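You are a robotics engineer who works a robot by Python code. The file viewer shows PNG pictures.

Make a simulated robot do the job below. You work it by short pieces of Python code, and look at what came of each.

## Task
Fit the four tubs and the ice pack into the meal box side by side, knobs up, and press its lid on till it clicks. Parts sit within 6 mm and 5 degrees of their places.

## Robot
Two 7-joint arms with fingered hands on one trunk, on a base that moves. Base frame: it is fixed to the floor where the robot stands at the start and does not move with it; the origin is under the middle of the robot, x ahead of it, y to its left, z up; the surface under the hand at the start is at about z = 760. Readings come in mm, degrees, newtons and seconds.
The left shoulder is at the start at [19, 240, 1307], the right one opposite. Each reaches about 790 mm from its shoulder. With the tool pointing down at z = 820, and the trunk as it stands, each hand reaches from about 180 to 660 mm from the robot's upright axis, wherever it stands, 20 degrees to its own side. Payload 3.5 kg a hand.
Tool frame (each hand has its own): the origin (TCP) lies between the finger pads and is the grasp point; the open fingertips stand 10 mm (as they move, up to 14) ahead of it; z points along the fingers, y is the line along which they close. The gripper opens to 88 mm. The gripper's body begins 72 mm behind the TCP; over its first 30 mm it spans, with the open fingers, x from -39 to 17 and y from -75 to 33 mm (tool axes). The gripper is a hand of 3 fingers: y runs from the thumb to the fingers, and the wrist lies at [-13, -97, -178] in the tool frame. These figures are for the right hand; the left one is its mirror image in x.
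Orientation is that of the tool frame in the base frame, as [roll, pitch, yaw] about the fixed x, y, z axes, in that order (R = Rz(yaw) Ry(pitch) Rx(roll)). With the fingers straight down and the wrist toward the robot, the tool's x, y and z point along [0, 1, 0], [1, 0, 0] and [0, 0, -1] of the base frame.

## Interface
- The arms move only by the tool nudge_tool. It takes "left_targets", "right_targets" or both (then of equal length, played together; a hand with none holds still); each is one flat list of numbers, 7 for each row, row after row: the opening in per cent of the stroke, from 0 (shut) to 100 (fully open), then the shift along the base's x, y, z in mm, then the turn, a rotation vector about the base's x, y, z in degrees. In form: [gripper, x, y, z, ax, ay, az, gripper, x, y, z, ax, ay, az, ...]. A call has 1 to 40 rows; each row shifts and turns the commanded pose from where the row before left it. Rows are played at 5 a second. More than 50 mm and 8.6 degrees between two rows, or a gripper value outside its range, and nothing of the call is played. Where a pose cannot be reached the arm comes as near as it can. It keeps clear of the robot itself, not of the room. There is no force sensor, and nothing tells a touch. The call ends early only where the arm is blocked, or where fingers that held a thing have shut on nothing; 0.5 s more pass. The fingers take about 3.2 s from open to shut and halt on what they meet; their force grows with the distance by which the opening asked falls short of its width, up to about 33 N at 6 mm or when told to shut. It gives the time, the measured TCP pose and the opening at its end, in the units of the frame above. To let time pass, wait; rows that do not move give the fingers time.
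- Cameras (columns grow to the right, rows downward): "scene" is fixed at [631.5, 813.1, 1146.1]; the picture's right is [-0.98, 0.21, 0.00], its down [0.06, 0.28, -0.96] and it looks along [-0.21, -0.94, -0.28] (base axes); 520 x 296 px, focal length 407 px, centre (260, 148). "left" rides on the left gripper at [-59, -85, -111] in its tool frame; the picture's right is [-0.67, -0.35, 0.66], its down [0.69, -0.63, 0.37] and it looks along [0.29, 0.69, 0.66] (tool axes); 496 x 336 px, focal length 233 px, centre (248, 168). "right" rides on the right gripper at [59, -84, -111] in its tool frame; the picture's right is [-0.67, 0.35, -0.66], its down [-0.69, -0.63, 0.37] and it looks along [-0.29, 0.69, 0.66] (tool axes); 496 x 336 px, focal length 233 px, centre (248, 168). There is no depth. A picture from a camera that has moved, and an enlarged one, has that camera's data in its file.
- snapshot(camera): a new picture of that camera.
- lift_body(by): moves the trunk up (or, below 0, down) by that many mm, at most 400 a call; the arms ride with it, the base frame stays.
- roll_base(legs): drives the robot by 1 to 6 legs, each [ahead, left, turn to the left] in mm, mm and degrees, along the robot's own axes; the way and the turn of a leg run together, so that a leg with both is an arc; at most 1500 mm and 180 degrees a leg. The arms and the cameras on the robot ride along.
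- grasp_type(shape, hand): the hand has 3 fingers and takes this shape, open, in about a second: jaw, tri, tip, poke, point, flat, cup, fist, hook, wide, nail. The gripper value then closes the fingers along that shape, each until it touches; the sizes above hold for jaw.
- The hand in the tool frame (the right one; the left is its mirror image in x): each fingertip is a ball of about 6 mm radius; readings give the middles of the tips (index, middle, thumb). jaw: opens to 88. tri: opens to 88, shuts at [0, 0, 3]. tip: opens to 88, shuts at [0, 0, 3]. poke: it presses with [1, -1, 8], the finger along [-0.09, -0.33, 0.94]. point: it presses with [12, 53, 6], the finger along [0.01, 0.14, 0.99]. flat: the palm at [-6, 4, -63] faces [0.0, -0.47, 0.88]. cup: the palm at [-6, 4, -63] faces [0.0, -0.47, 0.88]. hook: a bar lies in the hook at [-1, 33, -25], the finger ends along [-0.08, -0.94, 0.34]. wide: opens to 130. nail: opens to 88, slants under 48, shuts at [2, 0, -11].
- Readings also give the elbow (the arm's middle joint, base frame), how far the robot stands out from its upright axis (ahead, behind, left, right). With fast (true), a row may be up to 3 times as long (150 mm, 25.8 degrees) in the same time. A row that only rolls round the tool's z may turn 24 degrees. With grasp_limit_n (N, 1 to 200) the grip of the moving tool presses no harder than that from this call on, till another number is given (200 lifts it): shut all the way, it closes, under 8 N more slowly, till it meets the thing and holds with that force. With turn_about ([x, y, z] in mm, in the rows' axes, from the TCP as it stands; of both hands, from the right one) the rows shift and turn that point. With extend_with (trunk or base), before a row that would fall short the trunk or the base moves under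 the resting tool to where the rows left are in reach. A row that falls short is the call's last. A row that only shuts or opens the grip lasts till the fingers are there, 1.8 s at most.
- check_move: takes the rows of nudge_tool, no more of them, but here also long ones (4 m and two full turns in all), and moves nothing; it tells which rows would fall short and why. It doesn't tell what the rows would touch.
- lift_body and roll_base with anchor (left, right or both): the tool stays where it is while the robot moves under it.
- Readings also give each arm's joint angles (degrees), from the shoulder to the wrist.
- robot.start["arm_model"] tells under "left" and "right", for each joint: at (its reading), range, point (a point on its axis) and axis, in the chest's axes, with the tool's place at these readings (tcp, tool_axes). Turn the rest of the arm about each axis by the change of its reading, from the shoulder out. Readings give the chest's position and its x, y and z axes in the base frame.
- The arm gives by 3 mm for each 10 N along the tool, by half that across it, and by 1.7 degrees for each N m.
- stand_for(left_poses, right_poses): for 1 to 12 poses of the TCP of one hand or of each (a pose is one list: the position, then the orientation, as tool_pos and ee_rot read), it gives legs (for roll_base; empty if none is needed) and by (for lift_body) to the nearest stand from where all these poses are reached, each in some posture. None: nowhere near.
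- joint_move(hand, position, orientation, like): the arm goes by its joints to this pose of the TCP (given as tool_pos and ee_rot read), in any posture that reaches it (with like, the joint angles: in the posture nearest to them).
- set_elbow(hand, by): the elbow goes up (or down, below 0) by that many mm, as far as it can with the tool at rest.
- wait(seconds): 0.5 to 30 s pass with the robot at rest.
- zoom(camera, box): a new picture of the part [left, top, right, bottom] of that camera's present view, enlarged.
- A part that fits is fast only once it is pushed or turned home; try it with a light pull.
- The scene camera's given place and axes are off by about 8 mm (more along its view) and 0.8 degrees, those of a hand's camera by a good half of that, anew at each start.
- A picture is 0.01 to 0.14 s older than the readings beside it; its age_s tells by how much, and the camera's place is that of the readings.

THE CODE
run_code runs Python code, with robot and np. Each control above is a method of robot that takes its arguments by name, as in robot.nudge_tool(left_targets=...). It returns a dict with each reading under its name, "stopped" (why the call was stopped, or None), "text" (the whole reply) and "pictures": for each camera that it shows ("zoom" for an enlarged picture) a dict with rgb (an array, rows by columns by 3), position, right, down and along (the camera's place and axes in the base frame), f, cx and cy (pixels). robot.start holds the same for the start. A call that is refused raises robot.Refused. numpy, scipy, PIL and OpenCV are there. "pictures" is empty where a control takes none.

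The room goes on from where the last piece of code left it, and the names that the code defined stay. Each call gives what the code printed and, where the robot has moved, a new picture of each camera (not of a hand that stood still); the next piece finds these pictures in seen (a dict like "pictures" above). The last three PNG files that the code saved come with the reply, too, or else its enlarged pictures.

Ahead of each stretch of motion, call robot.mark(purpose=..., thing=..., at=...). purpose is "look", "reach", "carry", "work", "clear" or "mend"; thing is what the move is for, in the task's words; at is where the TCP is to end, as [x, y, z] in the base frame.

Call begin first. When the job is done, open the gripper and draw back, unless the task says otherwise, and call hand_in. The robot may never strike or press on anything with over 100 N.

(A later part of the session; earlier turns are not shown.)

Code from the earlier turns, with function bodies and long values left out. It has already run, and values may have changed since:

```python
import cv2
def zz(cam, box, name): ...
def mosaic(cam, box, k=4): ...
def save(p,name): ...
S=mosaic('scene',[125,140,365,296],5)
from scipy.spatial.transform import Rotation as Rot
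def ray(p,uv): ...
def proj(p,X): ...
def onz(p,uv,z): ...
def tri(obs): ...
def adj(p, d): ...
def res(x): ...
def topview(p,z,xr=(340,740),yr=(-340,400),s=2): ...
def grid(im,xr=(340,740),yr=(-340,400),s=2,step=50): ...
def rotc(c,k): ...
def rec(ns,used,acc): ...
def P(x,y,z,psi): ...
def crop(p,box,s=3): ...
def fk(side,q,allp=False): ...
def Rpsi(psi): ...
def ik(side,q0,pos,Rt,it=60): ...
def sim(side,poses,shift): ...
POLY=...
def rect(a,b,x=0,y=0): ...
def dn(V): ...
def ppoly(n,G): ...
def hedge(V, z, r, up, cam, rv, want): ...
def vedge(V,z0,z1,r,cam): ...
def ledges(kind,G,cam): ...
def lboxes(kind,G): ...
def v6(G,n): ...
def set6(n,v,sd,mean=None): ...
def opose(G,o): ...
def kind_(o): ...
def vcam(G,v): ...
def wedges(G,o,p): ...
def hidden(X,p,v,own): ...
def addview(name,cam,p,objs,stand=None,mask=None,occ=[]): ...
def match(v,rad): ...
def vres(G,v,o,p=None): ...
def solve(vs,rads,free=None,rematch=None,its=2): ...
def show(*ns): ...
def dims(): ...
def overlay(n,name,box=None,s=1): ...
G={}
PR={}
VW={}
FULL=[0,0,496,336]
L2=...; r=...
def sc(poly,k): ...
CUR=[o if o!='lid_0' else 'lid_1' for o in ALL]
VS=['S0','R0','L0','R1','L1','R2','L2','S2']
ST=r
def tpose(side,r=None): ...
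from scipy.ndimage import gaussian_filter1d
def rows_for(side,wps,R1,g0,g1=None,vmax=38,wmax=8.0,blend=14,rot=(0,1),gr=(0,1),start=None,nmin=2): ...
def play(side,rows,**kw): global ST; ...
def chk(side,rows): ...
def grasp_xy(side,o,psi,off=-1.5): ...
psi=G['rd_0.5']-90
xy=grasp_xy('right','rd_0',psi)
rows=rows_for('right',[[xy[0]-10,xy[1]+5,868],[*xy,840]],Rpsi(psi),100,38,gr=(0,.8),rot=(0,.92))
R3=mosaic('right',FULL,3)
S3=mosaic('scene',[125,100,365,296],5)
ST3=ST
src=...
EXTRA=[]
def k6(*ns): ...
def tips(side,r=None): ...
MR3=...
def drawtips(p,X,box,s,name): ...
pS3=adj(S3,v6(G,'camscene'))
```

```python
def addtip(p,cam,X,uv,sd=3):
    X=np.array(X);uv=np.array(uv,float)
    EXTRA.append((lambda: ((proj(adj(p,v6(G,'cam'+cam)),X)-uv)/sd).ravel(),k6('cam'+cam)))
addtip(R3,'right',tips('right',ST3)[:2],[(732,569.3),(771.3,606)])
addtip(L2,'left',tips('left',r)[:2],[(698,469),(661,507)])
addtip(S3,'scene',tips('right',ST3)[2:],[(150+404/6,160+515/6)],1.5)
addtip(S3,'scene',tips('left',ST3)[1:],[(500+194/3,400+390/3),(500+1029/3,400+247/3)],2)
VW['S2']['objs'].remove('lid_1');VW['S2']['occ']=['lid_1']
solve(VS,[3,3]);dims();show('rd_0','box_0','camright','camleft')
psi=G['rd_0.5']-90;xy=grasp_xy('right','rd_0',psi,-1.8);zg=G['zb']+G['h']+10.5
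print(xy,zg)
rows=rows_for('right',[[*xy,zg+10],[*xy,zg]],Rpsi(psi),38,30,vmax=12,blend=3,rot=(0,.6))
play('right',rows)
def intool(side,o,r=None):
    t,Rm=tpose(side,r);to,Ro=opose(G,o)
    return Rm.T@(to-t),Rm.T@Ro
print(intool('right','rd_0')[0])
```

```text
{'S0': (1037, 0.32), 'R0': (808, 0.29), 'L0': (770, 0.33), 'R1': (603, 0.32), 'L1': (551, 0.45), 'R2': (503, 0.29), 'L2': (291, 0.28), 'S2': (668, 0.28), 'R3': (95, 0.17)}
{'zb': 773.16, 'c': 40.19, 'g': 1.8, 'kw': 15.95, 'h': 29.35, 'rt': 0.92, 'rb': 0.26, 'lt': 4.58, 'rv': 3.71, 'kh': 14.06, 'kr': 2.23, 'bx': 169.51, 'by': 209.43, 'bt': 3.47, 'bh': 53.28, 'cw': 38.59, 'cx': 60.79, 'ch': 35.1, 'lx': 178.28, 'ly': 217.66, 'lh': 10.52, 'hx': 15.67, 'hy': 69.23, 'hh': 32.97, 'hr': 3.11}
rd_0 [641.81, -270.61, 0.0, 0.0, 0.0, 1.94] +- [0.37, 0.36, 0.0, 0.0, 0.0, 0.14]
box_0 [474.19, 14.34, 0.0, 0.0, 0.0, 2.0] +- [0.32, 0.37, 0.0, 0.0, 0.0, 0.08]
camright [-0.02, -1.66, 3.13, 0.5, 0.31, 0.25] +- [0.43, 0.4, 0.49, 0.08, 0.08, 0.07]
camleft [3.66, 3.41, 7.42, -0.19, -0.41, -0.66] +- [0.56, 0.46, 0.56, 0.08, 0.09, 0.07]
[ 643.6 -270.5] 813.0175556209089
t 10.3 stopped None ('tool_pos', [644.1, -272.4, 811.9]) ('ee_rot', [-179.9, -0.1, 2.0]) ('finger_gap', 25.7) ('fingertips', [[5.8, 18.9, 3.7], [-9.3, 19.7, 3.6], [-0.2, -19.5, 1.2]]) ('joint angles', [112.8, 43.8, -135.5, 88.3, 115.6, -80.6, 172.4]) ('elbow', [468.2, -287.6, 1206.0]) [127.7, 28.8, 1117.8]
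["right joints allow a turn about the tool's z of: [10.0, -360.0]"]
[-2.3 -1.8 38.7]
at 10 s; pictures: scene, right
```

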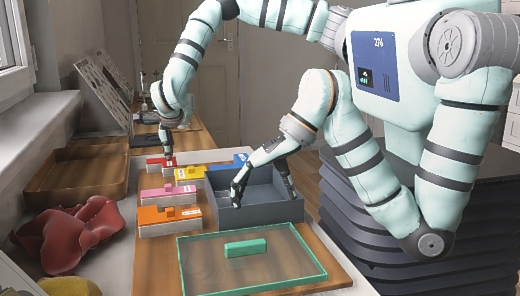

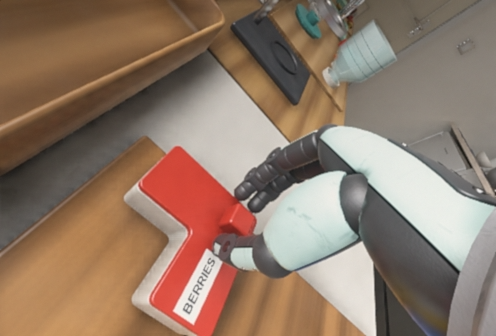

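```python
play('right',[[24,-.3,1.2,.5,0,0,0],[0,0,0,0,0,0,0]],grasp_limit_n=12)
R4=mosaic('right',[60,90,330,336],4);S4=mosaic('scene',[125,130,229,190],5)
save(R4,'a.png');save(crop(S4,(50,50,350,280),4),'b.png')
```

```text
t 11.9 stopped None ('tool_pos', [644.4, -270.0, 812.7]) ('ee_rot', [-179.9, -0.1, 2.0]) ('finger_gap', 9.9) ('fingertips', [[5.7, 8.9, 3.6], [-8.4, 10.9, 2.6], [-0.2, -14.4, 2.0]]) ('joint angles', [112.9, 43.7, -135.5, 88.4, 115.7, -80.7, 172.6]) ('elbow', [467.2, -286.9, 1206.8]) [127.7, 28.8, 1117.8]
["right joints allow a turn about the tool's z of: [10.0, -360.0]"]
at 12 s; pictures: scene, right, a.png, b.png
```

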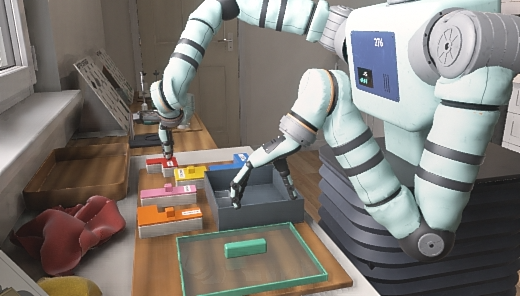

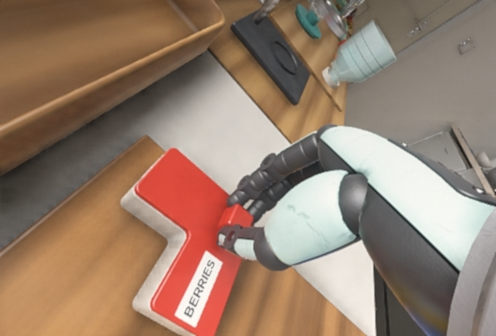

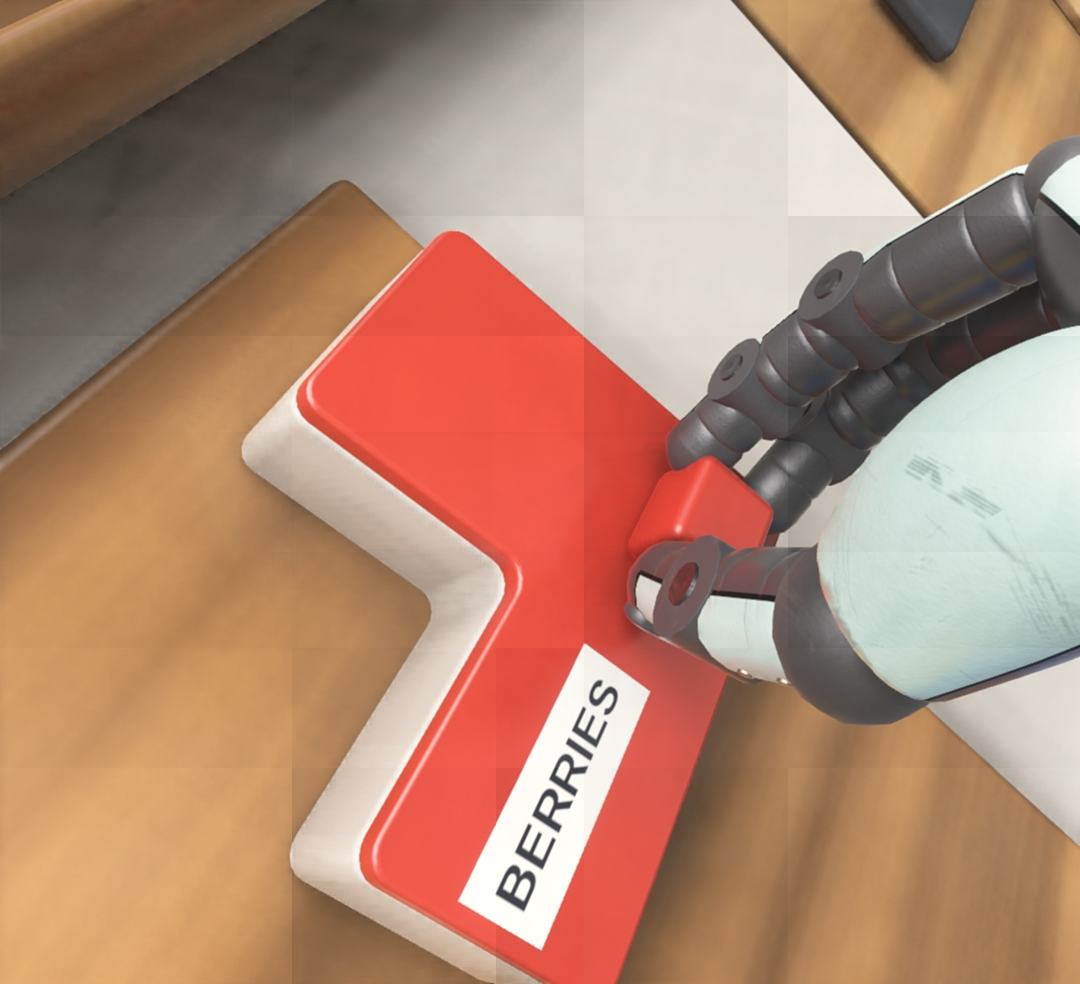

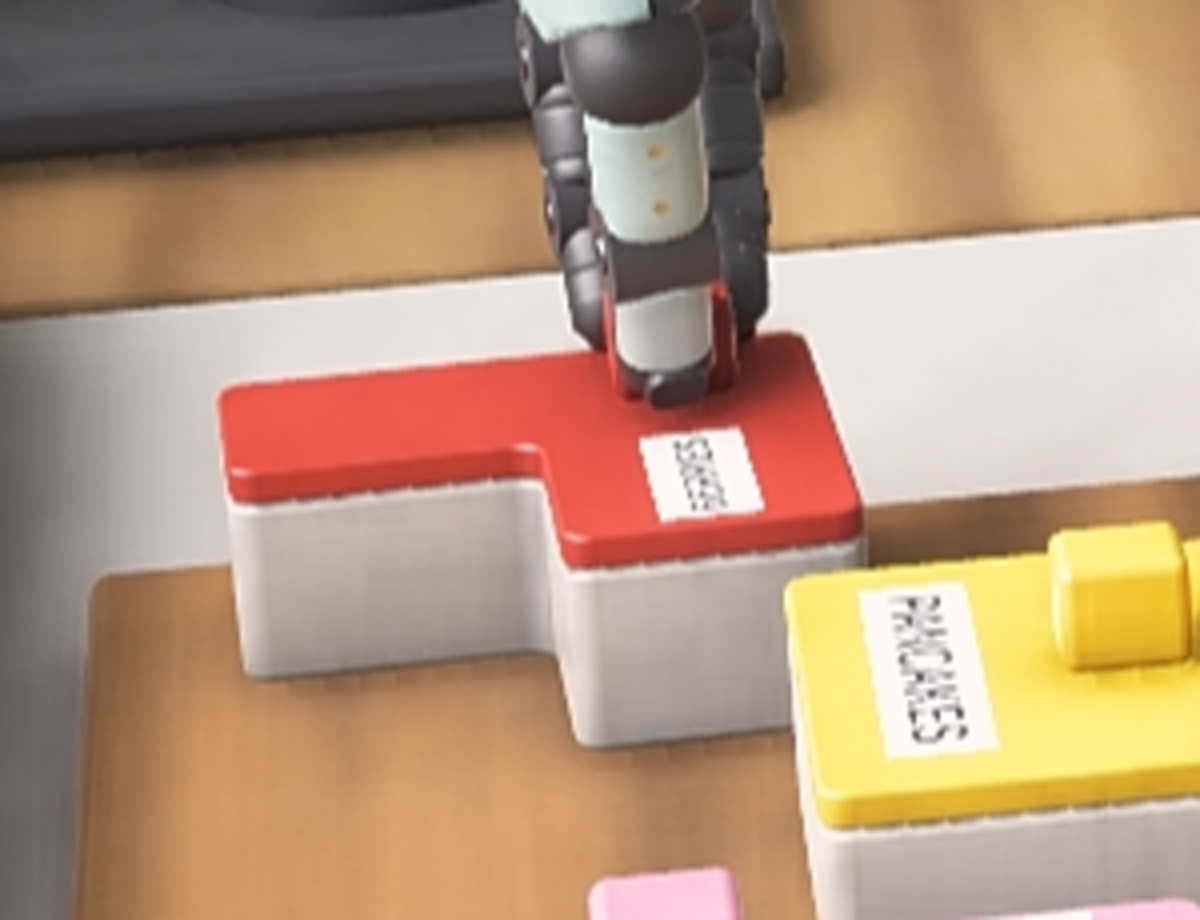

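```python
MG=[[(1488,560),(1170,400),(990,360),(800,445),(720,515),(672,605),(700,630),(760,665),(660,668),(640,735),(730,795),(830,825),(890,800),(1080,730),(1340,1008),(1488,1008)]]
def mk(M,p):
    k=p['f']/232.7;l=248-p['cx']/k;t=168-p['cy']/k
    return [[((x/3-l)*k,(y/3-t)*k) for x,y in m] for m in M]
def setpose(o,t,Rm,sd): set6(o,[t[0],t[1],t[2]-G['zb'],*Rot.from_matrix(Rm).as_euler('xyz',degrees=True)],sd)
FR=[20,20,20,10,10,10]
setpose('rd_1',*opose(G,'rd_0'),FR)
addview('R4','right',R4,['rd_1'],mask=mk(MG,R4));solve(['R4'],[25,15,8,4,3],free=['rd_1']);show('rd_0','rd_1')
th,Rh=intool('right','rd_1');print(th)
def bloc(X):
    t,Rm=opose(G,BOX);return (np.array(X)-t)@Rm
def bw(x):
    t,Rm=opose(G,BOX);return t+Rm@np.array(x,float)
BOX='box_0'
pS=vcam(G,VW['S0'])
for z in (3,4,5,6): print(z,proj(pS,bw([-G['bx']/2+3.2,-G['by']/2+3.2,z])))
def Rz(a): return Rot.from_euler('z',a,degrees=True).as_matrix()
def tool_for(th,Rh,loc,yaw):
    Ro=Rz(G[BOX+'.5']+yaw);Rt=Ro@Rh.T;return bw(loc)-Rt@th,Rt
c=G['c']
tt,Rt=tool_for(th,Rh,[1.5*c-12,-2*c-.3,63],90);print(tt,Rot.from_matrix(Rt).as_euler('xyz',degrees=True))
t0,_=tpose('right')
rows=rows_for('right',[t0+[0,0,50],[t0[0]-25,t0[1]+45,tt[2]+8],[tt[0]+15,tt[1]-25,tt[2]+8],tt],Rt,0,vmax=28,rot=(.1,.93))
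print(rows);t=chk('right',rows)
save(crop(S,(700,180,790,250),10),'a.png')
```

```text
{'R4': (42, 1.19)}
rd_0 [641.81, -270.61, 0.0, 0.0, 0.0, 1.94] +- [0.37, 0.36, 0.0, 0.0, 0.0, 0.14]
rd_1 [639.84, -272.06, -3.87, -0.17, 2.3, 5.58] +- [0.19, 0.18, 0.36, 0.34, 0.51, 0.16]
[-4.7  2.  43.4]
3 [740.  220.5]
4 [740.  218.6]
5 [740.  216.7]
6 [740.  214.8]
[523.7 -61.7 879.7] [-179.6   -2.4   88.4]
[[  0.   -0.    0.    8.6   0.   -0.    0. ]
 [  0.   -0.2   0.4  20.8   0.   -0.    0. ]
 [  0.   -2.6   4.7  18.7   0.2  -0.1   7.7]
 [  0.   -7.6  13.7  12.2   0.2  -0.1   7.7]
 [  0.   -9.6  17.2   9.1   0.2  -0.1   7.7]
 [  0.  -10.3  18.1   4.9   0.2  -0.1   7.7]
 [  0.  -11.   18.9   0.8   0.2  -0.1   7.7]
 [  0.  -11.1  19.    0.    0.2  -0.1   7.7]
 [  0.  -11.1  19.    0.    0.2  -0.1   7.7]
 [  0.  -11.1  19.    0.    0.2  -0.1   7.7]
 [  0.  -11.1  19.   -0.    0.2  -0.1   7.7]
 [  0.  -11.1  19.   -0.2   0.2  -0.1   7.7]
 [  0.  -11.   18.7  -1.9   0.2  -0.1   7.7]
 [  0.   -9.2  15.4  -4.    0.   -0.    1.8]
 [  0.   -3.7   6.1  -1.9   0.   -0.    0. ]]
every row is in reach
right fingertips at the last pose, as now bent (base frame): [[531.0, -56.0, 877.0], [533.0, -71.0, 878.0], [508.0, -61.0, 879.0]]
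at 12 s; pictures: scene, a.png
```

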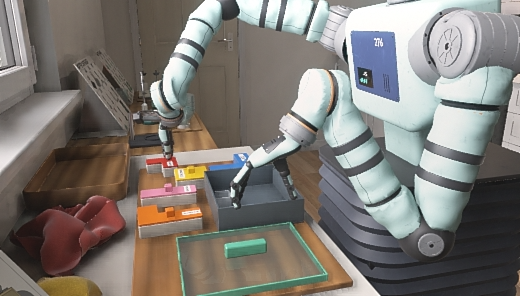

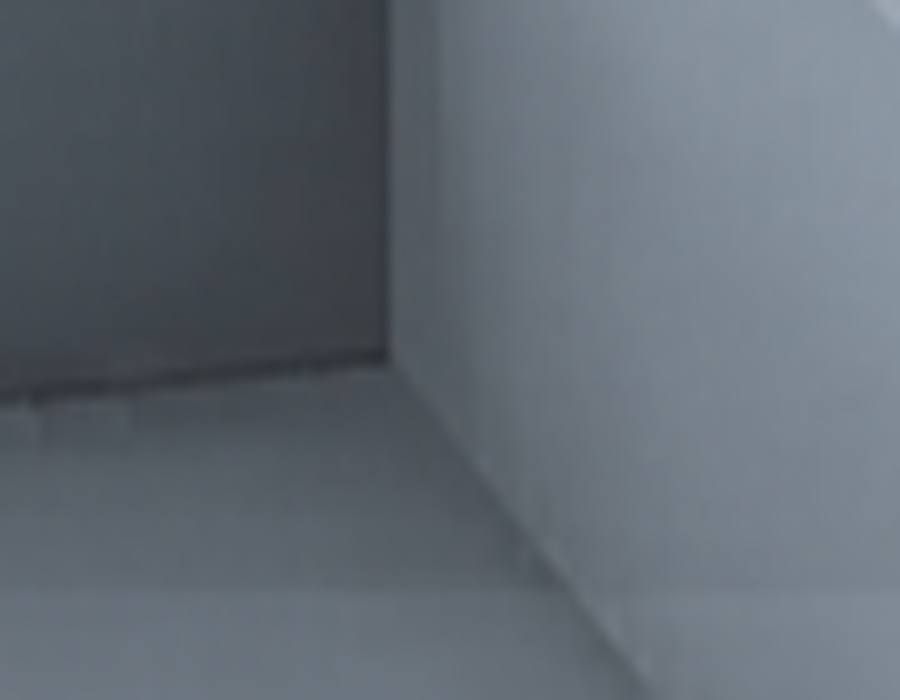

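```python
def coarse(vs,o,sd=(3,3,2,2,2,3),n=400,its=14,seed=0):
    rng=np.random.default_rng(seed);D=[]
    t,Rm=opose(G,o);piv=np.array([0,0,37. if kind_(o) in POLY else 20.])
    for nme in vs:
        v=VW[nme];p=vcam(G,v);A,B,act=wedges(G,o,p);Xs=[];Ns=[]
        for i in np.where(act)[0]:
            X=np.linspace(A[i],B[i],max(2,int(np.linalg.norm(B[i]-A[i])/3)));X=X[~hidden(X,p,v,o)&((X-p['position'])@p['along']>30)]
            if not len(X):continue
            uv=proj(p,X);ok=(uv>10).all(1)&(uv<np.array(v['mask'].shape[::-1])-10).all(1);ok[ok]&=v['mask'][uv[ok,1].astype(int),uv[ok,0].astype(int)]==0
            if not ok.any():continue
            X=X[ok];d=proj(p,X[0]+.01*(B[i]-A[i]))-proj(p,X[0]);d/=np.linalg.norm(d);Xs.append((X-t)@Rm-piv);Ns+=[[d[1],-d[0]]]*len(X)
        if not Xs:continue
        gx=cv2.Sobel(v['im'],cv2.CV_32F,1,0)/8;gy=cv2.Sobel(v['im'],cv2.CV_32F,0,1)/8
        a=(gx*gx).sum(2);b=(gy*gy).sum(2);cc=(gx*gy).sum(2);m=a+b+1e-6;w=np.tanh(np.sqrt(m)/4)/m
        D.append((p,np.vstack(Xs),np.array(Ns),np.dstack([(a-b)*w,2*cc*w])))
    best=[]
    for rep in range(3):
        mu=np.zeros(6);Cv=np.diag(np.array(sd,float)**2+1e-12)
        for it in range(its):
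            sg=[4,2,1][min(2,it*3//its)]
            if it==0 or sg!=sgo: Bl=[cv2.GaussianBlur(d[3],(0,0),sg) for d in D]
            sgo=sg
            x=rng.multivariate_normal(mu,Cv,n*(3 if it==0 else 1));Rr=Rot.from_rotvec(np.radians(x[:,3:])).as_matrix()@Rm;s=0
            for (p,X,N,_),T in zip(D,Bl):
                uv=(proj(p,np.einsum('nij,mj->nmi',Rr,X)+(t+Rm@piv+x[:,:3])[:,None])-.5).astype(np.float32)
                val=cv2.remap(T,uv[...,0],uv[...,1],cv2.INTER_LINEAR)
                s=s+np.maximum(0,val[...,0]*(N[:,0]**2-N[:,1]**2)+val[...,1]*2*N[:,0]*N[:,1]).sum(1)
            e=x[np.argsort(-s)[:n//8]];mu=e.mean(0);Cv=np.cov(e.T)*1.2+1e-12*np.eye(6)
        best.append((s.max(),e[0]))
    x=max(best,key=lambda a:a[0])[1];Rn=Rot.from_rotvec(np.radians(x[3:])).as_matrix()@Rm
    setpose(o,t+Rm@piv+x[:3]-Rn@piv,Rn,[PR[o+'.%d'%i][1] for i in range(6)])
setpose('rd_1',*opose(G,'rd_0'),FR)
addview('S4','scene',S4,['rd_1'],occ=['ye_0'])
coarse(['R4','S4'],'rd_1');solve(['R4','S4'],[4,3],free=['rd_1']);show('rd_0','rd_1')
th,Rh=intool('right','rd_1');print(th)
overlay('R4','a.png')
```

```text
{'R4': (67, 0.79), 'S4': (83, 1.12)}
rd_0 [641.81, -270.61, 0.0, 0.0, 0.0, 1.94] +- [0.37, 0.36, 0.0, 0.0, 0.0, 0.14]
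rd_1 [641.31, -268.41, -0.82, 0.24, -0.14, 4.33] +- [0.14, 0.13, 0.24, 0.23, 0.3, 0.14]
[-3.1 -1.6 40.4]
at 12 s; pictures: a.png
```

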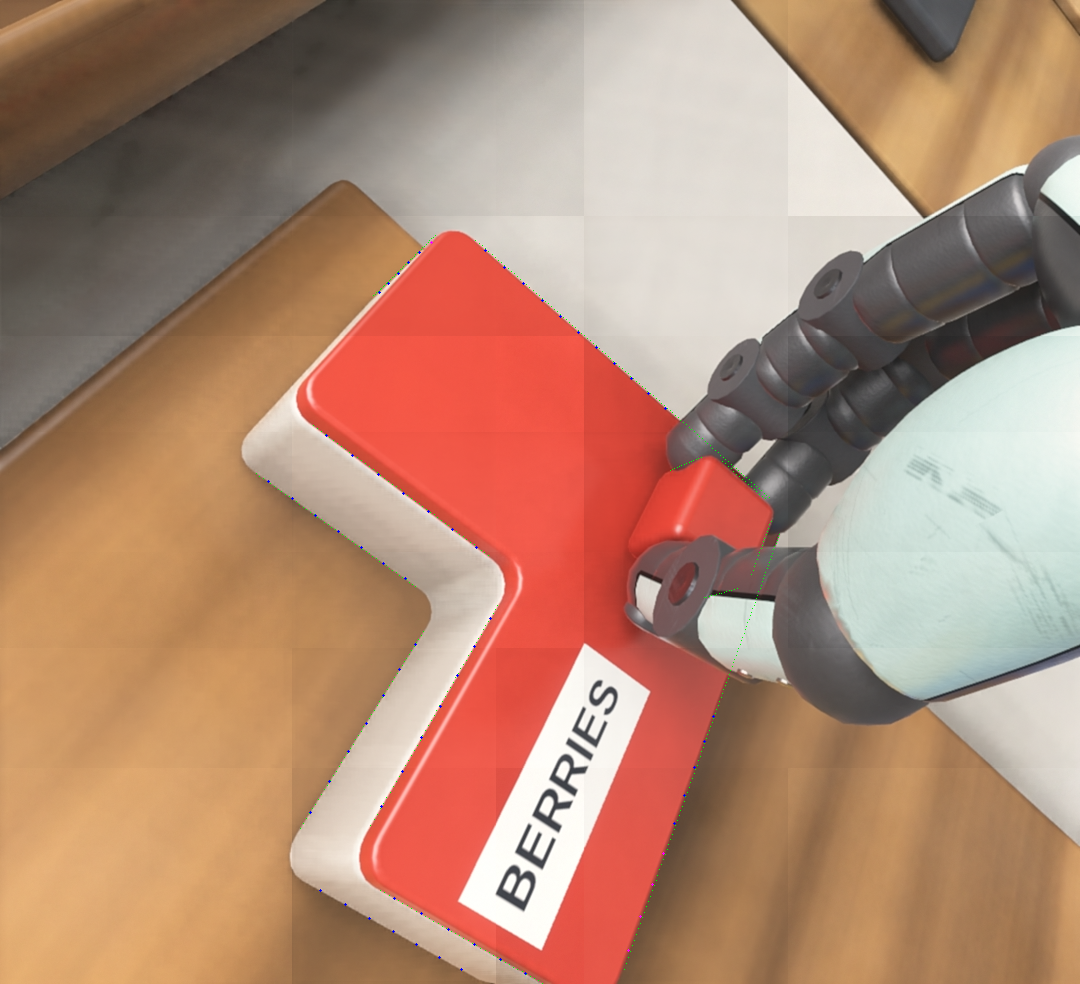

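```python
solve(['R4','S4'],[3],free=['rd_1','vR4']);show('rd_1','vR4')
th,Rh=intool('right','rd_1');print(th)
tt,Rt=tool_for(th,Rh,[1.5*c-13,-2*c-.3,62],90)
t0,_=tpose('right')
rows=rows_for('right',[t0+[0,0,55],[t0[0]-20,t0[1]+35,tt[2]+10],[tt[0]+15,tt[1]-25,tt[2]+10],tt],Rt,0,vmax=28,rot=(.1,.93))
robot.mark(purpose='carry',thing='berries tub',at=[float(tt[0]),float(tt[1]),float(tt[2]-57)])
play('right',rows);print(tt)
NV=[5]
def held(side,o,th,Rh,others=(),smask=None,scene=True,occ=(),sd=(2,2,2,2,2,2)):
    i=NV[0];NV[0]+=1
    t,Rm=tpose(side);setpose(o,t+Rm@th,Rm@Rh,FR)
    p=mosaic(side,[0,0,372,336] if side=='right' else [124,0,496,336],4);hn=side[0].upper()+str(i)
    M=MG if side=='right' else [[(1488-x-12,y-25) for x,y in MG[0]]]
    addview(hn,side,p,[o,BOX,*others],mask=mk(M,p),occ=occ);set6('v'+hn,np.zeros(6),[.5,.5,.5,.1,.1,.1]);vs=[hn]
    if scene:
        addview('S%d'%i,'scene',mosaic('scene',[125,100,365,296],5),[o],occ=[BOX,*others,*occ],mask=smask);vs.append('S%d'%i)
    coarse(vs,o,sd);solve(vs,[5,3,3],free=[o,'v'+hn]);show(o,'v'+hn)
    to,Ro=opose(G,o);print('in box',bloc(to),'yaw',G[o+'.5']-G[BOX+'.5'],'in tool',intool(side,o)[0])
    overlay(hn,'a.png')
    if scene: overlay(vs[1],'b.png',box=(330,100,960,700),s=2)
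    return intool(side,o)
th,Rh=held('right','rd_2',th,Rh,others=['or_0','pk_0'])
```

```text
{'R4': (60, 0.52), 'S4': (82, 0.59)}
rd_1 [641.7, -268.62, -0.65, 0.25, -0.27, 4.3] +- [0.22, 0.38, 0.27, 0.27, 0.28, 0.15]
vR4 [0.06, -0.49, -0.27, 0.04, -0.0, 0.01] +- [0.2, 0.24, 0.28, 0.06, 0.06, 0.06]
[-2.7 -1.4 40.2]
t 15.4 stopped None ('tool_pos', [523.8, -62.6, 876.9]) ('ee_rot', [179.5, 0.2, 89.7]) ('finger_gap', 8.8) ('fingertips', [[5.7, 8.9, 3.6], [-9.3, 10.1, 3.0], [0.4, -14.1, 2.6]]) ('joint angles', [120.4, 46.4, -119.1, 134.3, 68.0, -78.4, 151.0]) ('elbow', [457.1, -285.6, 1250.4]) [127.2, 29.4, 1117.7]
["right joints allow a turn about the tool's z of: [20.0, -280.0]"]
[525.6 -61.8 875.3]
{'R5': (254, 0.51), 'S5': (106, 0.38)}
rd_2 [521.39, -64.14, 62.57, -0.06, 1.42, 90.83] +- [0.14, 0.17, 0.18, 0.18, 0.21, 0.11]
vR5 [-0.11, -0.09, 0.05, 0.05, -0.08, -0.08] +- [0.24, 0.25, 0.17, 0.05, 0.06, 0.06]
in box [ 44.4 -80.1  62.6] yaw 88.82404891232005 in tool [-1.4 -2.8 41.2]
at 15 s; pictures: scene, right, a.png, b.png
```

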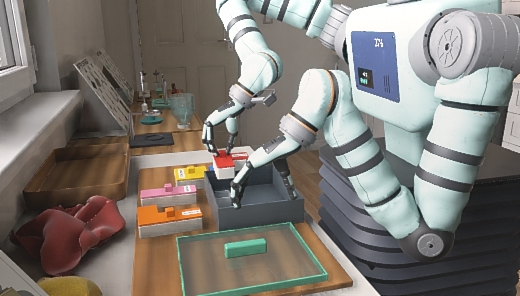

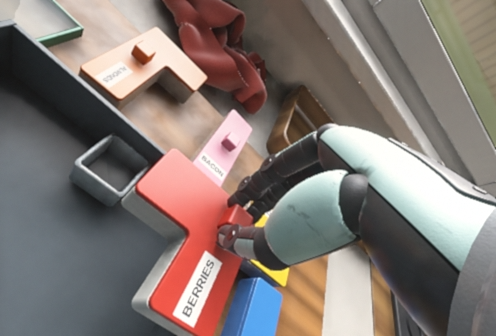

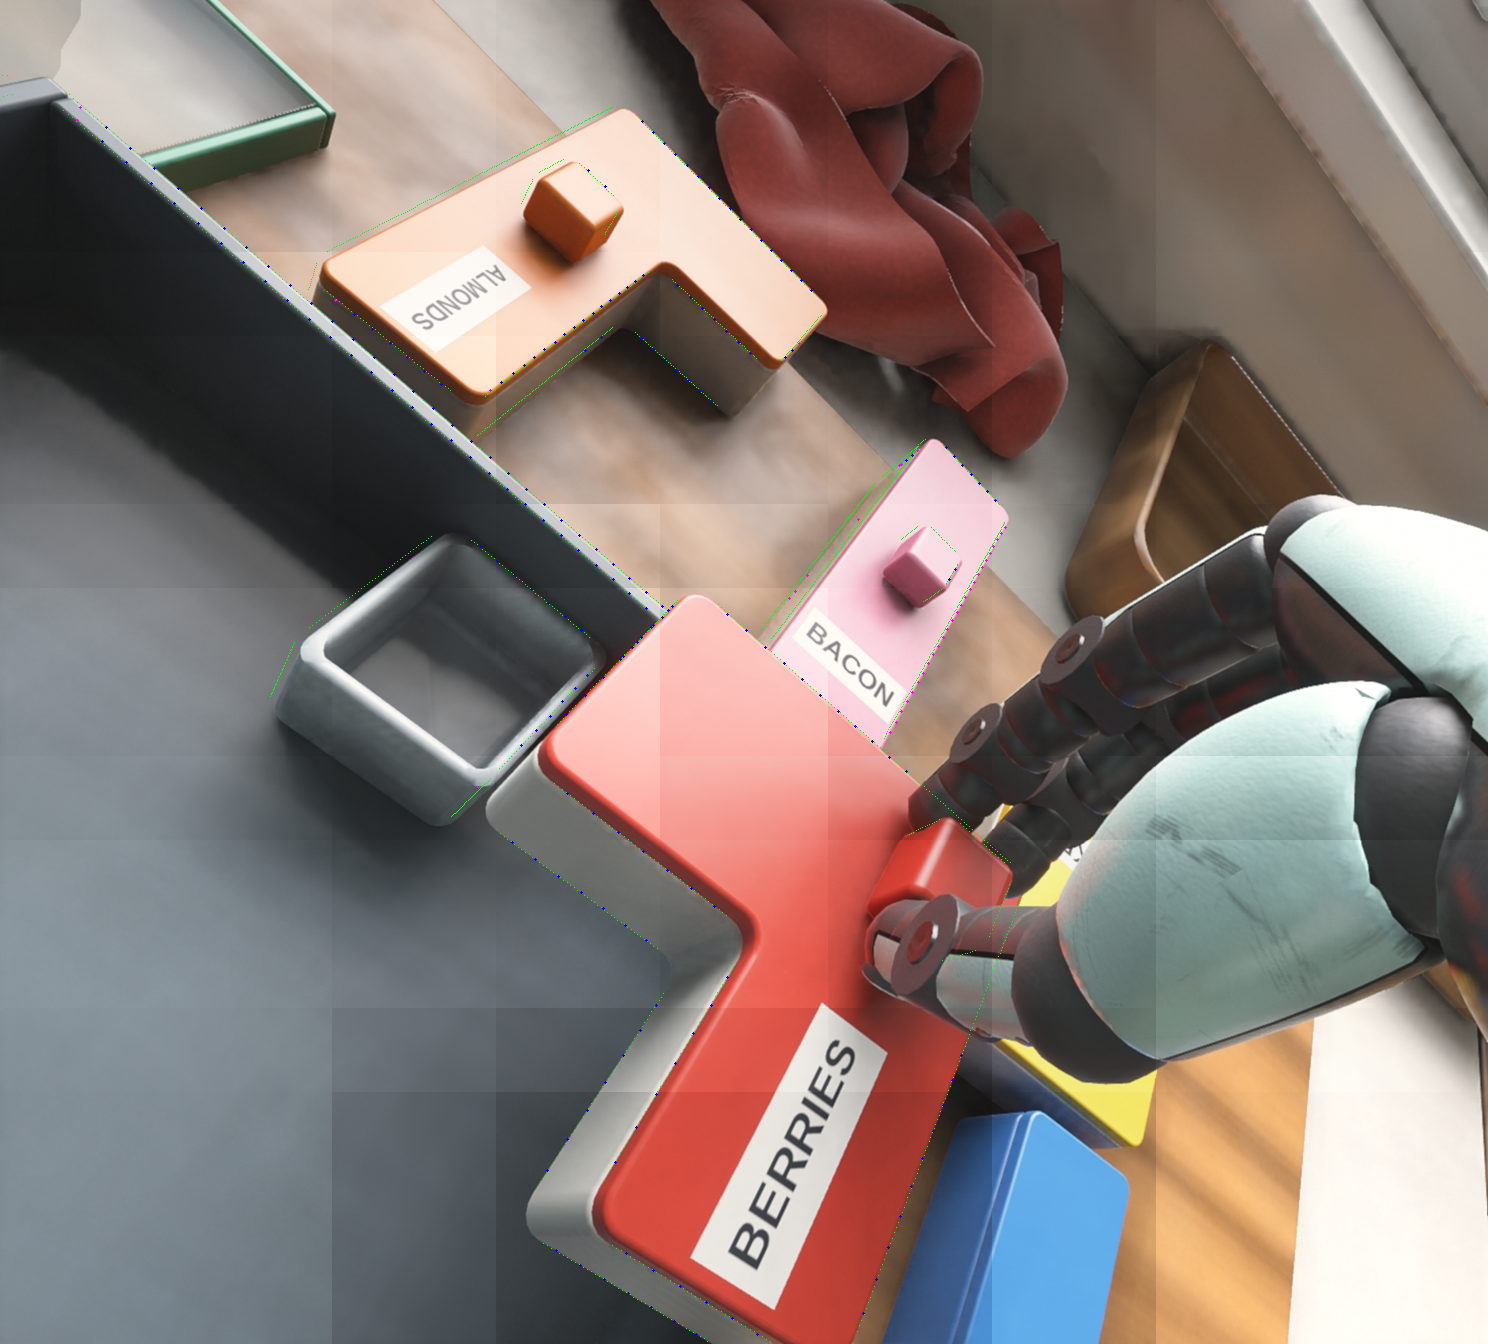

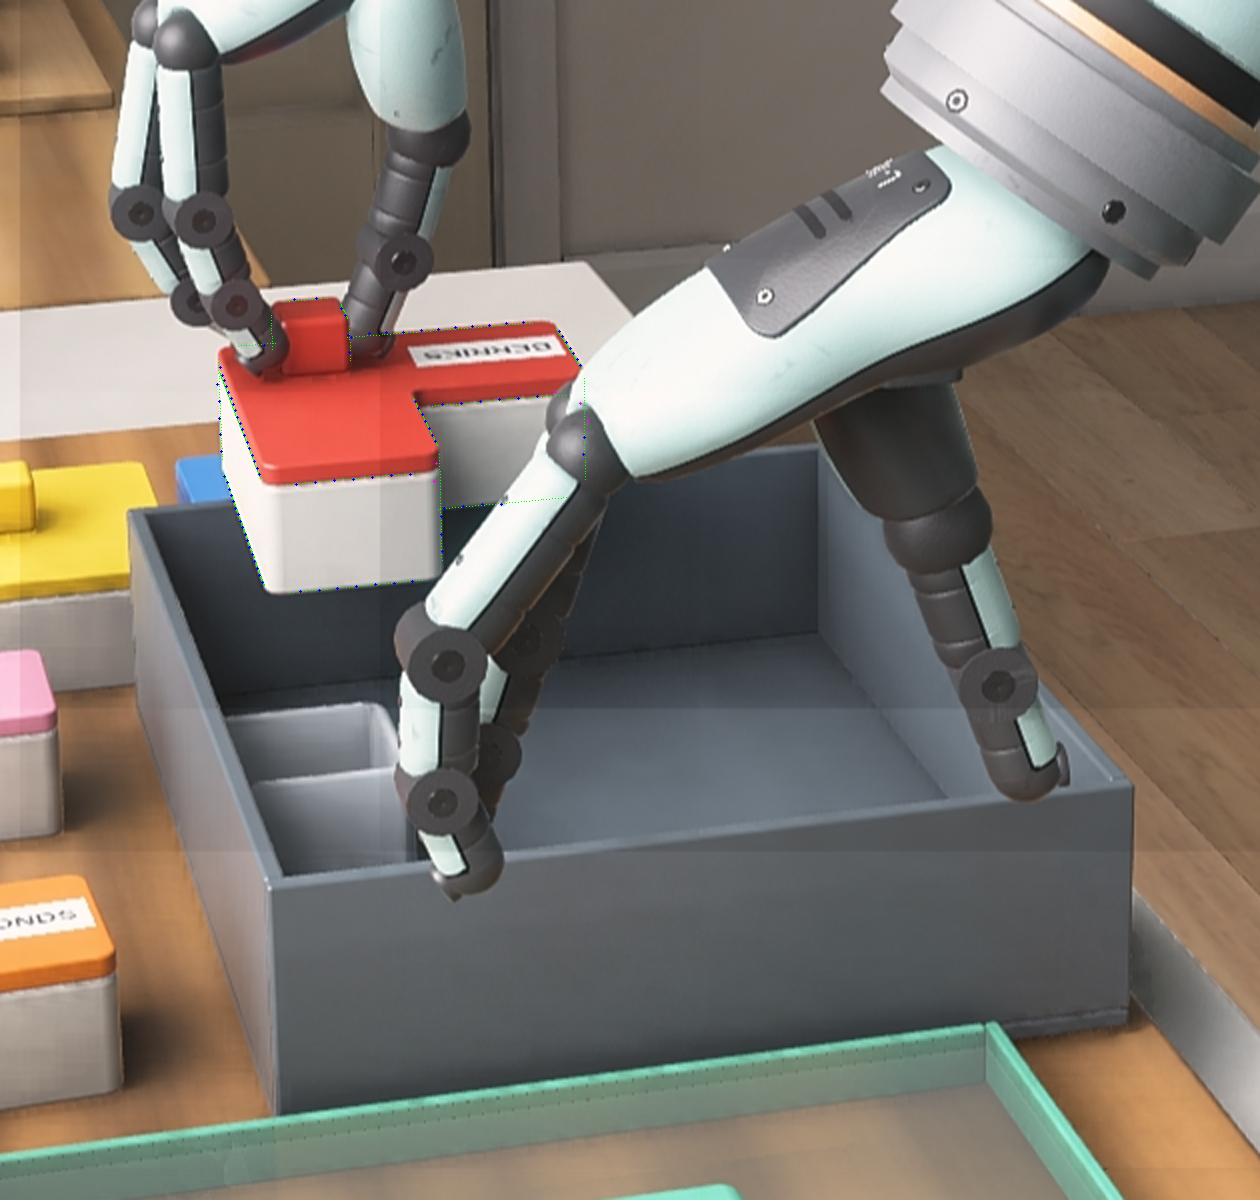

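```python
def register(hn,static,sd=(1.2,1.2,1.2,.15,.15,.15)):
    v=VW[hn];keep=(v['objs'],v['occ']);v['occ']=[o for o in v['objs']+v['occ'] if o not in static];v['objs']=list(static)
    set6('v'+hn,np.zeros(6),sd);solve([hn],[16,12,8,5,3],free=['v'+hn],its=3)
    v['objs'],v['occ']=keep
    print('cam shift',vcam(G,v)['position']-adj(v['p'],v6(G,'cam'+v['cam']))['position'])
def report(side,o):
    to,Ro=opose(G,o);Rb=opose(G,BOX)[1]
    print(o,'in box',np.round(bloc(to),2).tolist(),'yaw',round(G[o+'.5']-G[BOX+'.5'],2),'tilt(up axis, deg)',np.degrees(Rb.T@Ro[:,2])[:2],'in tool',intool(side,o)[0])
    V=ppoly(kind_(o),G) if kind_(o) in POLY else rect(G['lx'],G['ly'])
    print(' corners',np.round(bloc(np.c_[V,np.zeros(len(V))]@Ro.T+to),1).tolist())
register('R5',[BOX,'or_0','pk_0']);show('vR5')
coarse(['R5','S5'],'rd_2');solve(['R5','S5'],[4,3],free=['rd_2','vR5']);show('rd_2','vR5');report('right','rd_2')
overlay('R5','a.png')
print(R4['position'],VW['R5']['p']['position'],VW['R5']['p']['age_s'],seen['right']['position'])
t,Rm=tpose('right');print(t+Rm@[59,-84,-111])
```

```text
{'R5': (291, 0.46)}
cam shift [-0.3  1.1  0.1]
vR5 [-0.75, -0.59, -0.62, 0.07, -0.09, -0.03] +- [0.33, 0.34, 0.25, 0.06, 0.08, 0.08]
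{'R5': (358, 0.42), 'S5': (105, 0.47)}
rd_2 [521.27, -63.11, 62.84, -0.01, 1.39, 90.83] +- [0.13, 0.16, 0.19, 0.18, 0.22, 0.11]
vR5 [-0.51, -0.91, -0.51, 0.03, -0.13, -0.1] +- [0.29, 0.3, 0.16, 0.06, 0.07, 0.07]
rd_2 in box [44.35, -79.04, 62.84] yaw 88.83 tilt(up axis, deg) [0.  1.4] in tool [-0.4 -2.9 40.9]
 corners [[63.1, -98.6, 63.3], [64.8, -20.1, 61.4], [26.4, -19.3, 61.4], [25.6, -59.5, 62.4], [-14.6, -58.6, 62.4], [-15.4, -97.0, 63.3]]
[ 697.5 -184.3  924.3] [438.4  -3.1 987.3] 0.071 [438.4  -3.1 987.3]
[439.1  -2.8 987. ]
at 15 s; pictures: a.png
```

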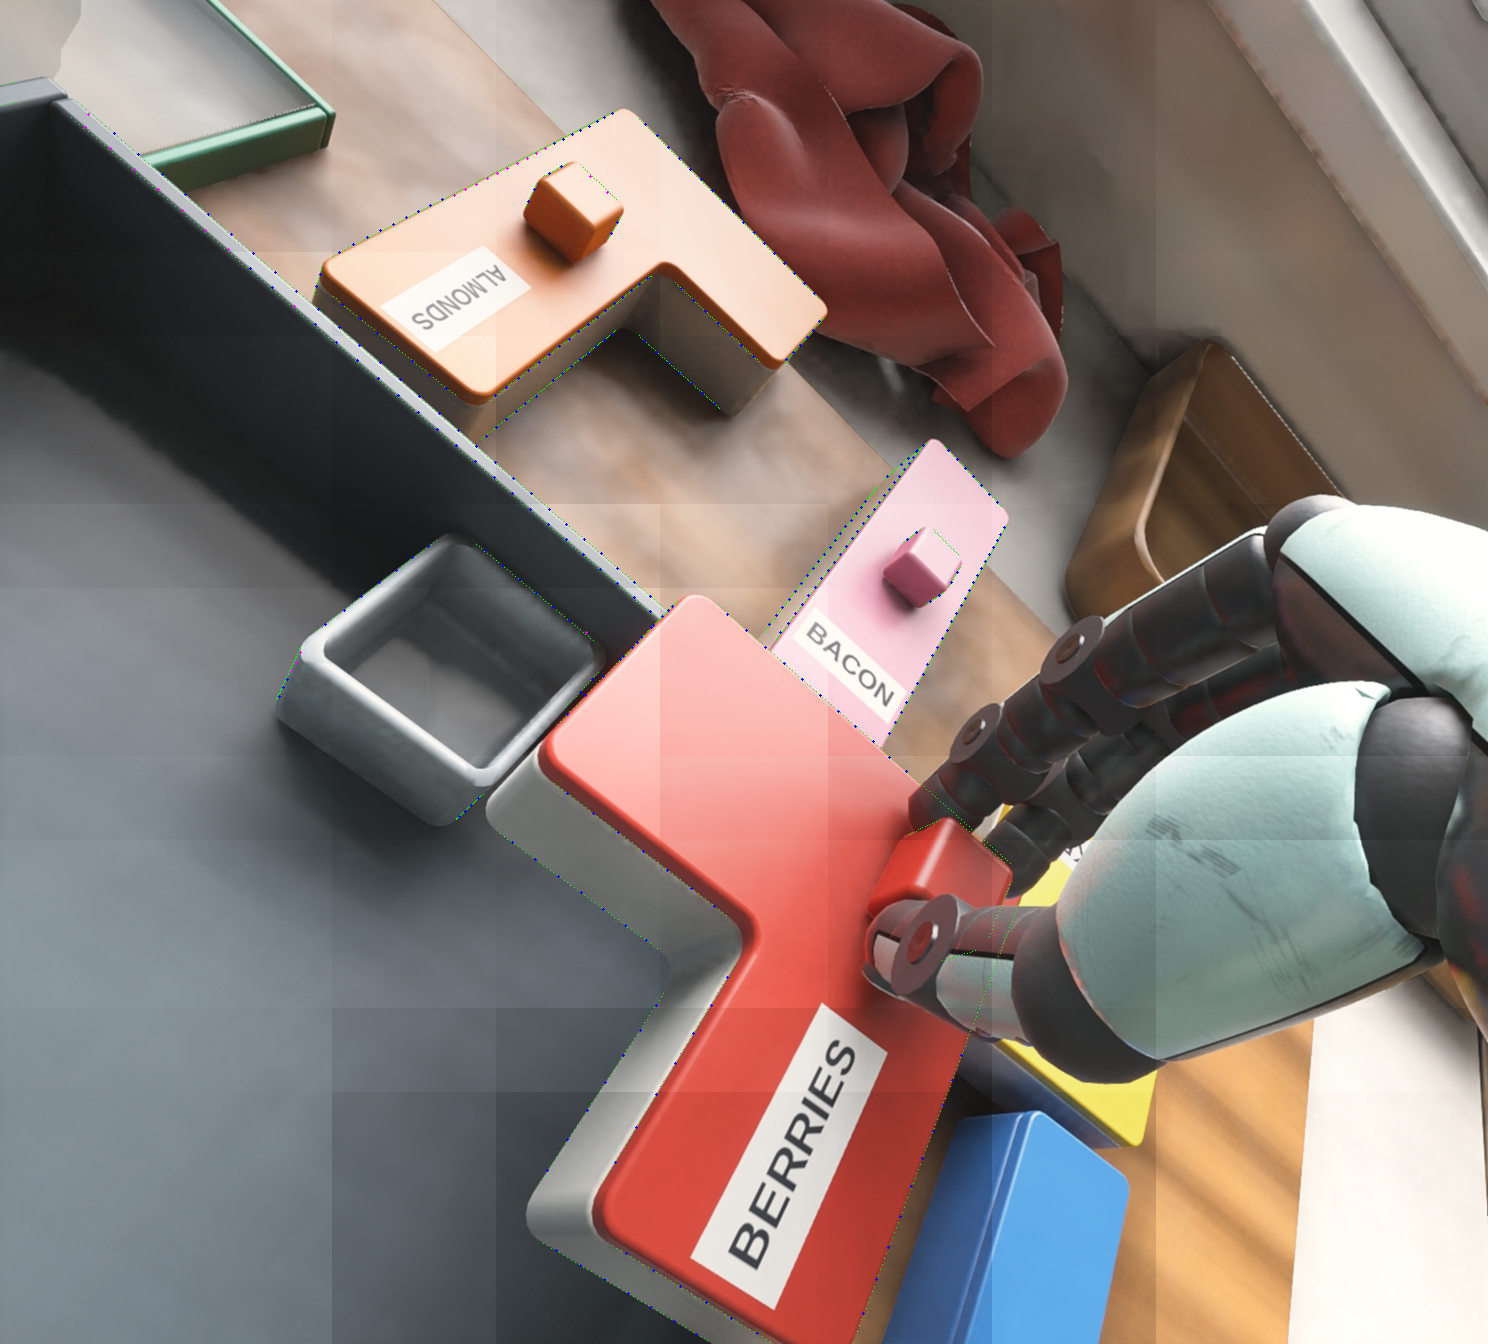

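```python
def held(side,o,th,Rh,others=(),smask=None,scene=True,occ=(),sd=(2,2,2,2,2,2),pics=True):
    i=NV[0];NV[0]+=1
    t,Rm=tpose(side);setpose(o,t+Rm@th,Rm@Rh,FR)
    p=mosaic(side,[0,0,372,336] if side=='right' else [124,0,496,336],4);hn=side[0].upper()+str(i)
    M=MG if side=='right' else [[(1488-x-12,y-25) for x,y in MG[0]]]
    addview(hn,side,p,[o,BOX,*others],mask=mk(M,p),occ=occ);vs=[hn]
    register(hn,[BOX,*others],(.8,.8,.8,.15,.15,.15))
    if scene:
        addview('S%d'%i,'scene',mosaic('scene',[125,100,365,296],5),[o],occ=[BOX,*others,*occ],mask=smask);vs.append('S%d'%i)
    coarse(vs,o,sd);solve(vs,[4,3,3],free=[o,'v'+hn]);show('v'+hn);report(side,o)
    if pics:
        overlay(hn,'a.png',s=.8)
        if scene: overlay(vs[1],'b.png',box=(330,150,960,680),s=1.6)
    return intool(side,o)
def shift_to(side,o,locs,yaw,vmax=12,rot=(0,.5),g=0,level=1.0,blend=3):
    th,Rh=intool(side,o);t0,R0=tpose(side)
    Ro=opose(G,o)[1];Rg=Rz(G[BOX+'.5']+yaw)
    rv=Rot.from_matrix(Rg@Ro.T).as_rotvec();rv[:2]*=level
    Rt=Rot.from_rotvec(rv).as_matrix()@R0
    return rows_for(side,[bw(l)-Rt@th for l in locs],Rt,g,vmax=vmax,blend=blend,rot=rot)
th,Rh=intool('right','rd_2')
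rows=shift_to('right','rd_2',[[43,-79.3,55],[42,-79.6,50],[41.5,-80.8,40]],90,vmax=10);print(rows)
play('right',rows)
th,Rh=held('right','rd_3',th,Rh,others=['or_0','pk_0'])
```

```text
[[ 0.  -0.4 -0.4 -2.3  0.3  0.   0.2]
 [ 0.  -1.  -0.8 -5.7  0.7  0.   0.6]
 [ 0.  -1.  -0.7 -7.4  0.4  0.   0.3]
 [ 0.  -0.3 -0.6 -5.4  0.   0.   0. ]
 [ 0.  -0.1 -0.2 -2.   0.   0.   0. ]]
t 16.6 stopped None ('tool_pos', [520.8, -64.8, 856.0]) ('ee_rot', [-179.9, -0.8, 90.7]) ('finger_gap', 8.8) ('fingertips', [[5.7, 8.9, 3.6], [-9.3, 10.1, 3.0], [0.4, -14.1, 2.6]]) ('joint angles', [116.8, 46.0, -120.5, 133.8, 62.4, -77.7, 152.5]) ('elbow', [461.0, -287.6, 1233.8]) [127.5, 29.3, 1117.4]
["right joints allow a turn about the tool's z of: [20.0, -360.0]"]
{'R6': (308, 0.46)}
cam shift [ 0.4 -0.1  0.5]
{'R6': (384, 0.42), 'S6': (97, 0.46)}
vR6 [0.56, -0.44, 0.15, 0.18, -0.01, -0.08] +- [0.28, 0.26, 0.16, 0.05, 0.07, 0.06]
rd_3 in box [41.57, -80.68, 41.0] yaw 89.77 tilt(up axis, deg) [0.3 0.2] in tool [-0.6 -2.2 41.8]
 corners [[60.7, -99.9, 41.0], [61.0, -21.4, 40.7], [22.6, -21.2, 40.9], [22.5, -61.4, 41.0], [-17.7, -61.2, 41.3], [-17.9, -99.6, 41.4]]
at 17 s; pictures: scene, right, a.png, b.png
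```

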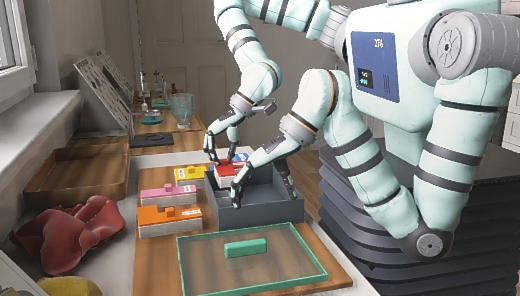

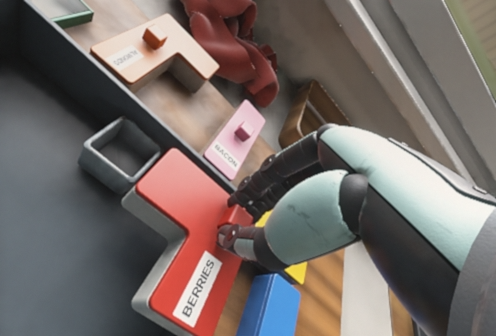

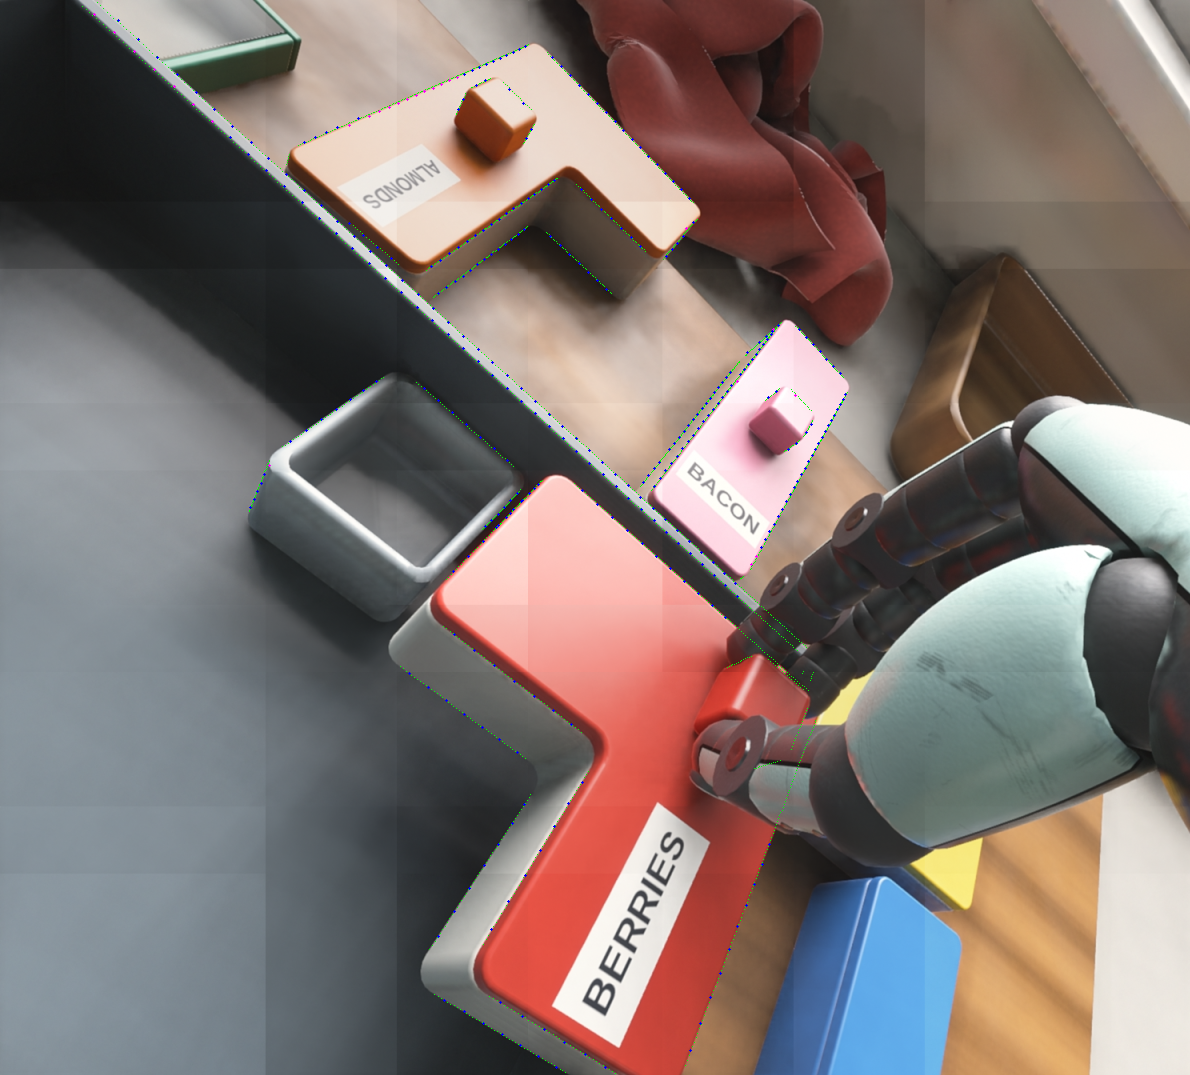

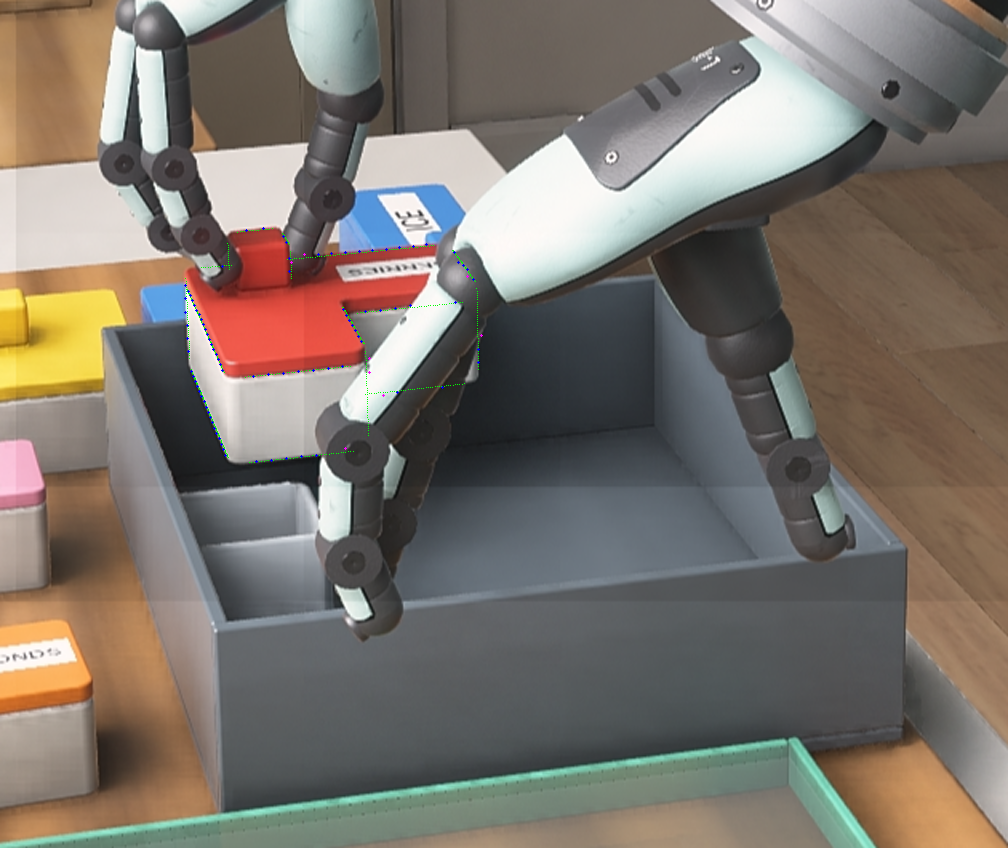

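```python
rows=shift_to('right','rd_3',[[41.5,-80.5,5]],90,vmax=10);
play('right',rows)
th,Rh=held('right','rd_4',th,Rh,others=['or_0','pk_0'])
```

```text
t 18.0 stopped None ('tool_pos', [521.6, -63.8, 819.7]) ('ee_rot', [179.5, -1.3, 91.1]) ('finger_gap', 8.8) ('fingertips', [[5.7, 8.9, 3.6], [-9.3, 10.1, 3.0], [0.4, -14.1, 2.6]]) ('joint angles', [107.7, 44.9, -118.6, 131.1, 57.0, -81.7, 153.3]) ('elbow', [465.9, -298.5, 1187.0]) [127.1, 29.3, 1117.5]
["right joints allow a turn about the tool's z of: [20.0, -300.0]"]
{'R7': (250, 0.53)}
cam shift [ 0.4 -0.3  0.2]
{'R7': (320, 0.42), 'S7': (53, 0.49)}
vR7 [0.33, -0.24, 0.39, 0.03, -0.08, -0.1] +- [0.19, 0.21, 0.13, 0.05, 0.07, 0.05]
rd_4 in box [41.98, -80.91, 5.81] yaw 90.09 tilt(up axis, deg) [-0.1 -0.3] in tool [-2.1 -3.  40.7]
 corners [[61.2, -100.1, 5.7], [61.1, -21.5, 6.1], [22.7, -21.6, 6.1], [22.8, -61.7, 5.9], [-17.4, -61.8, 5.8], [-17.4, -100.2, 5.6]]
at 18 s; pictures: scene, right, a.png, b.png
```

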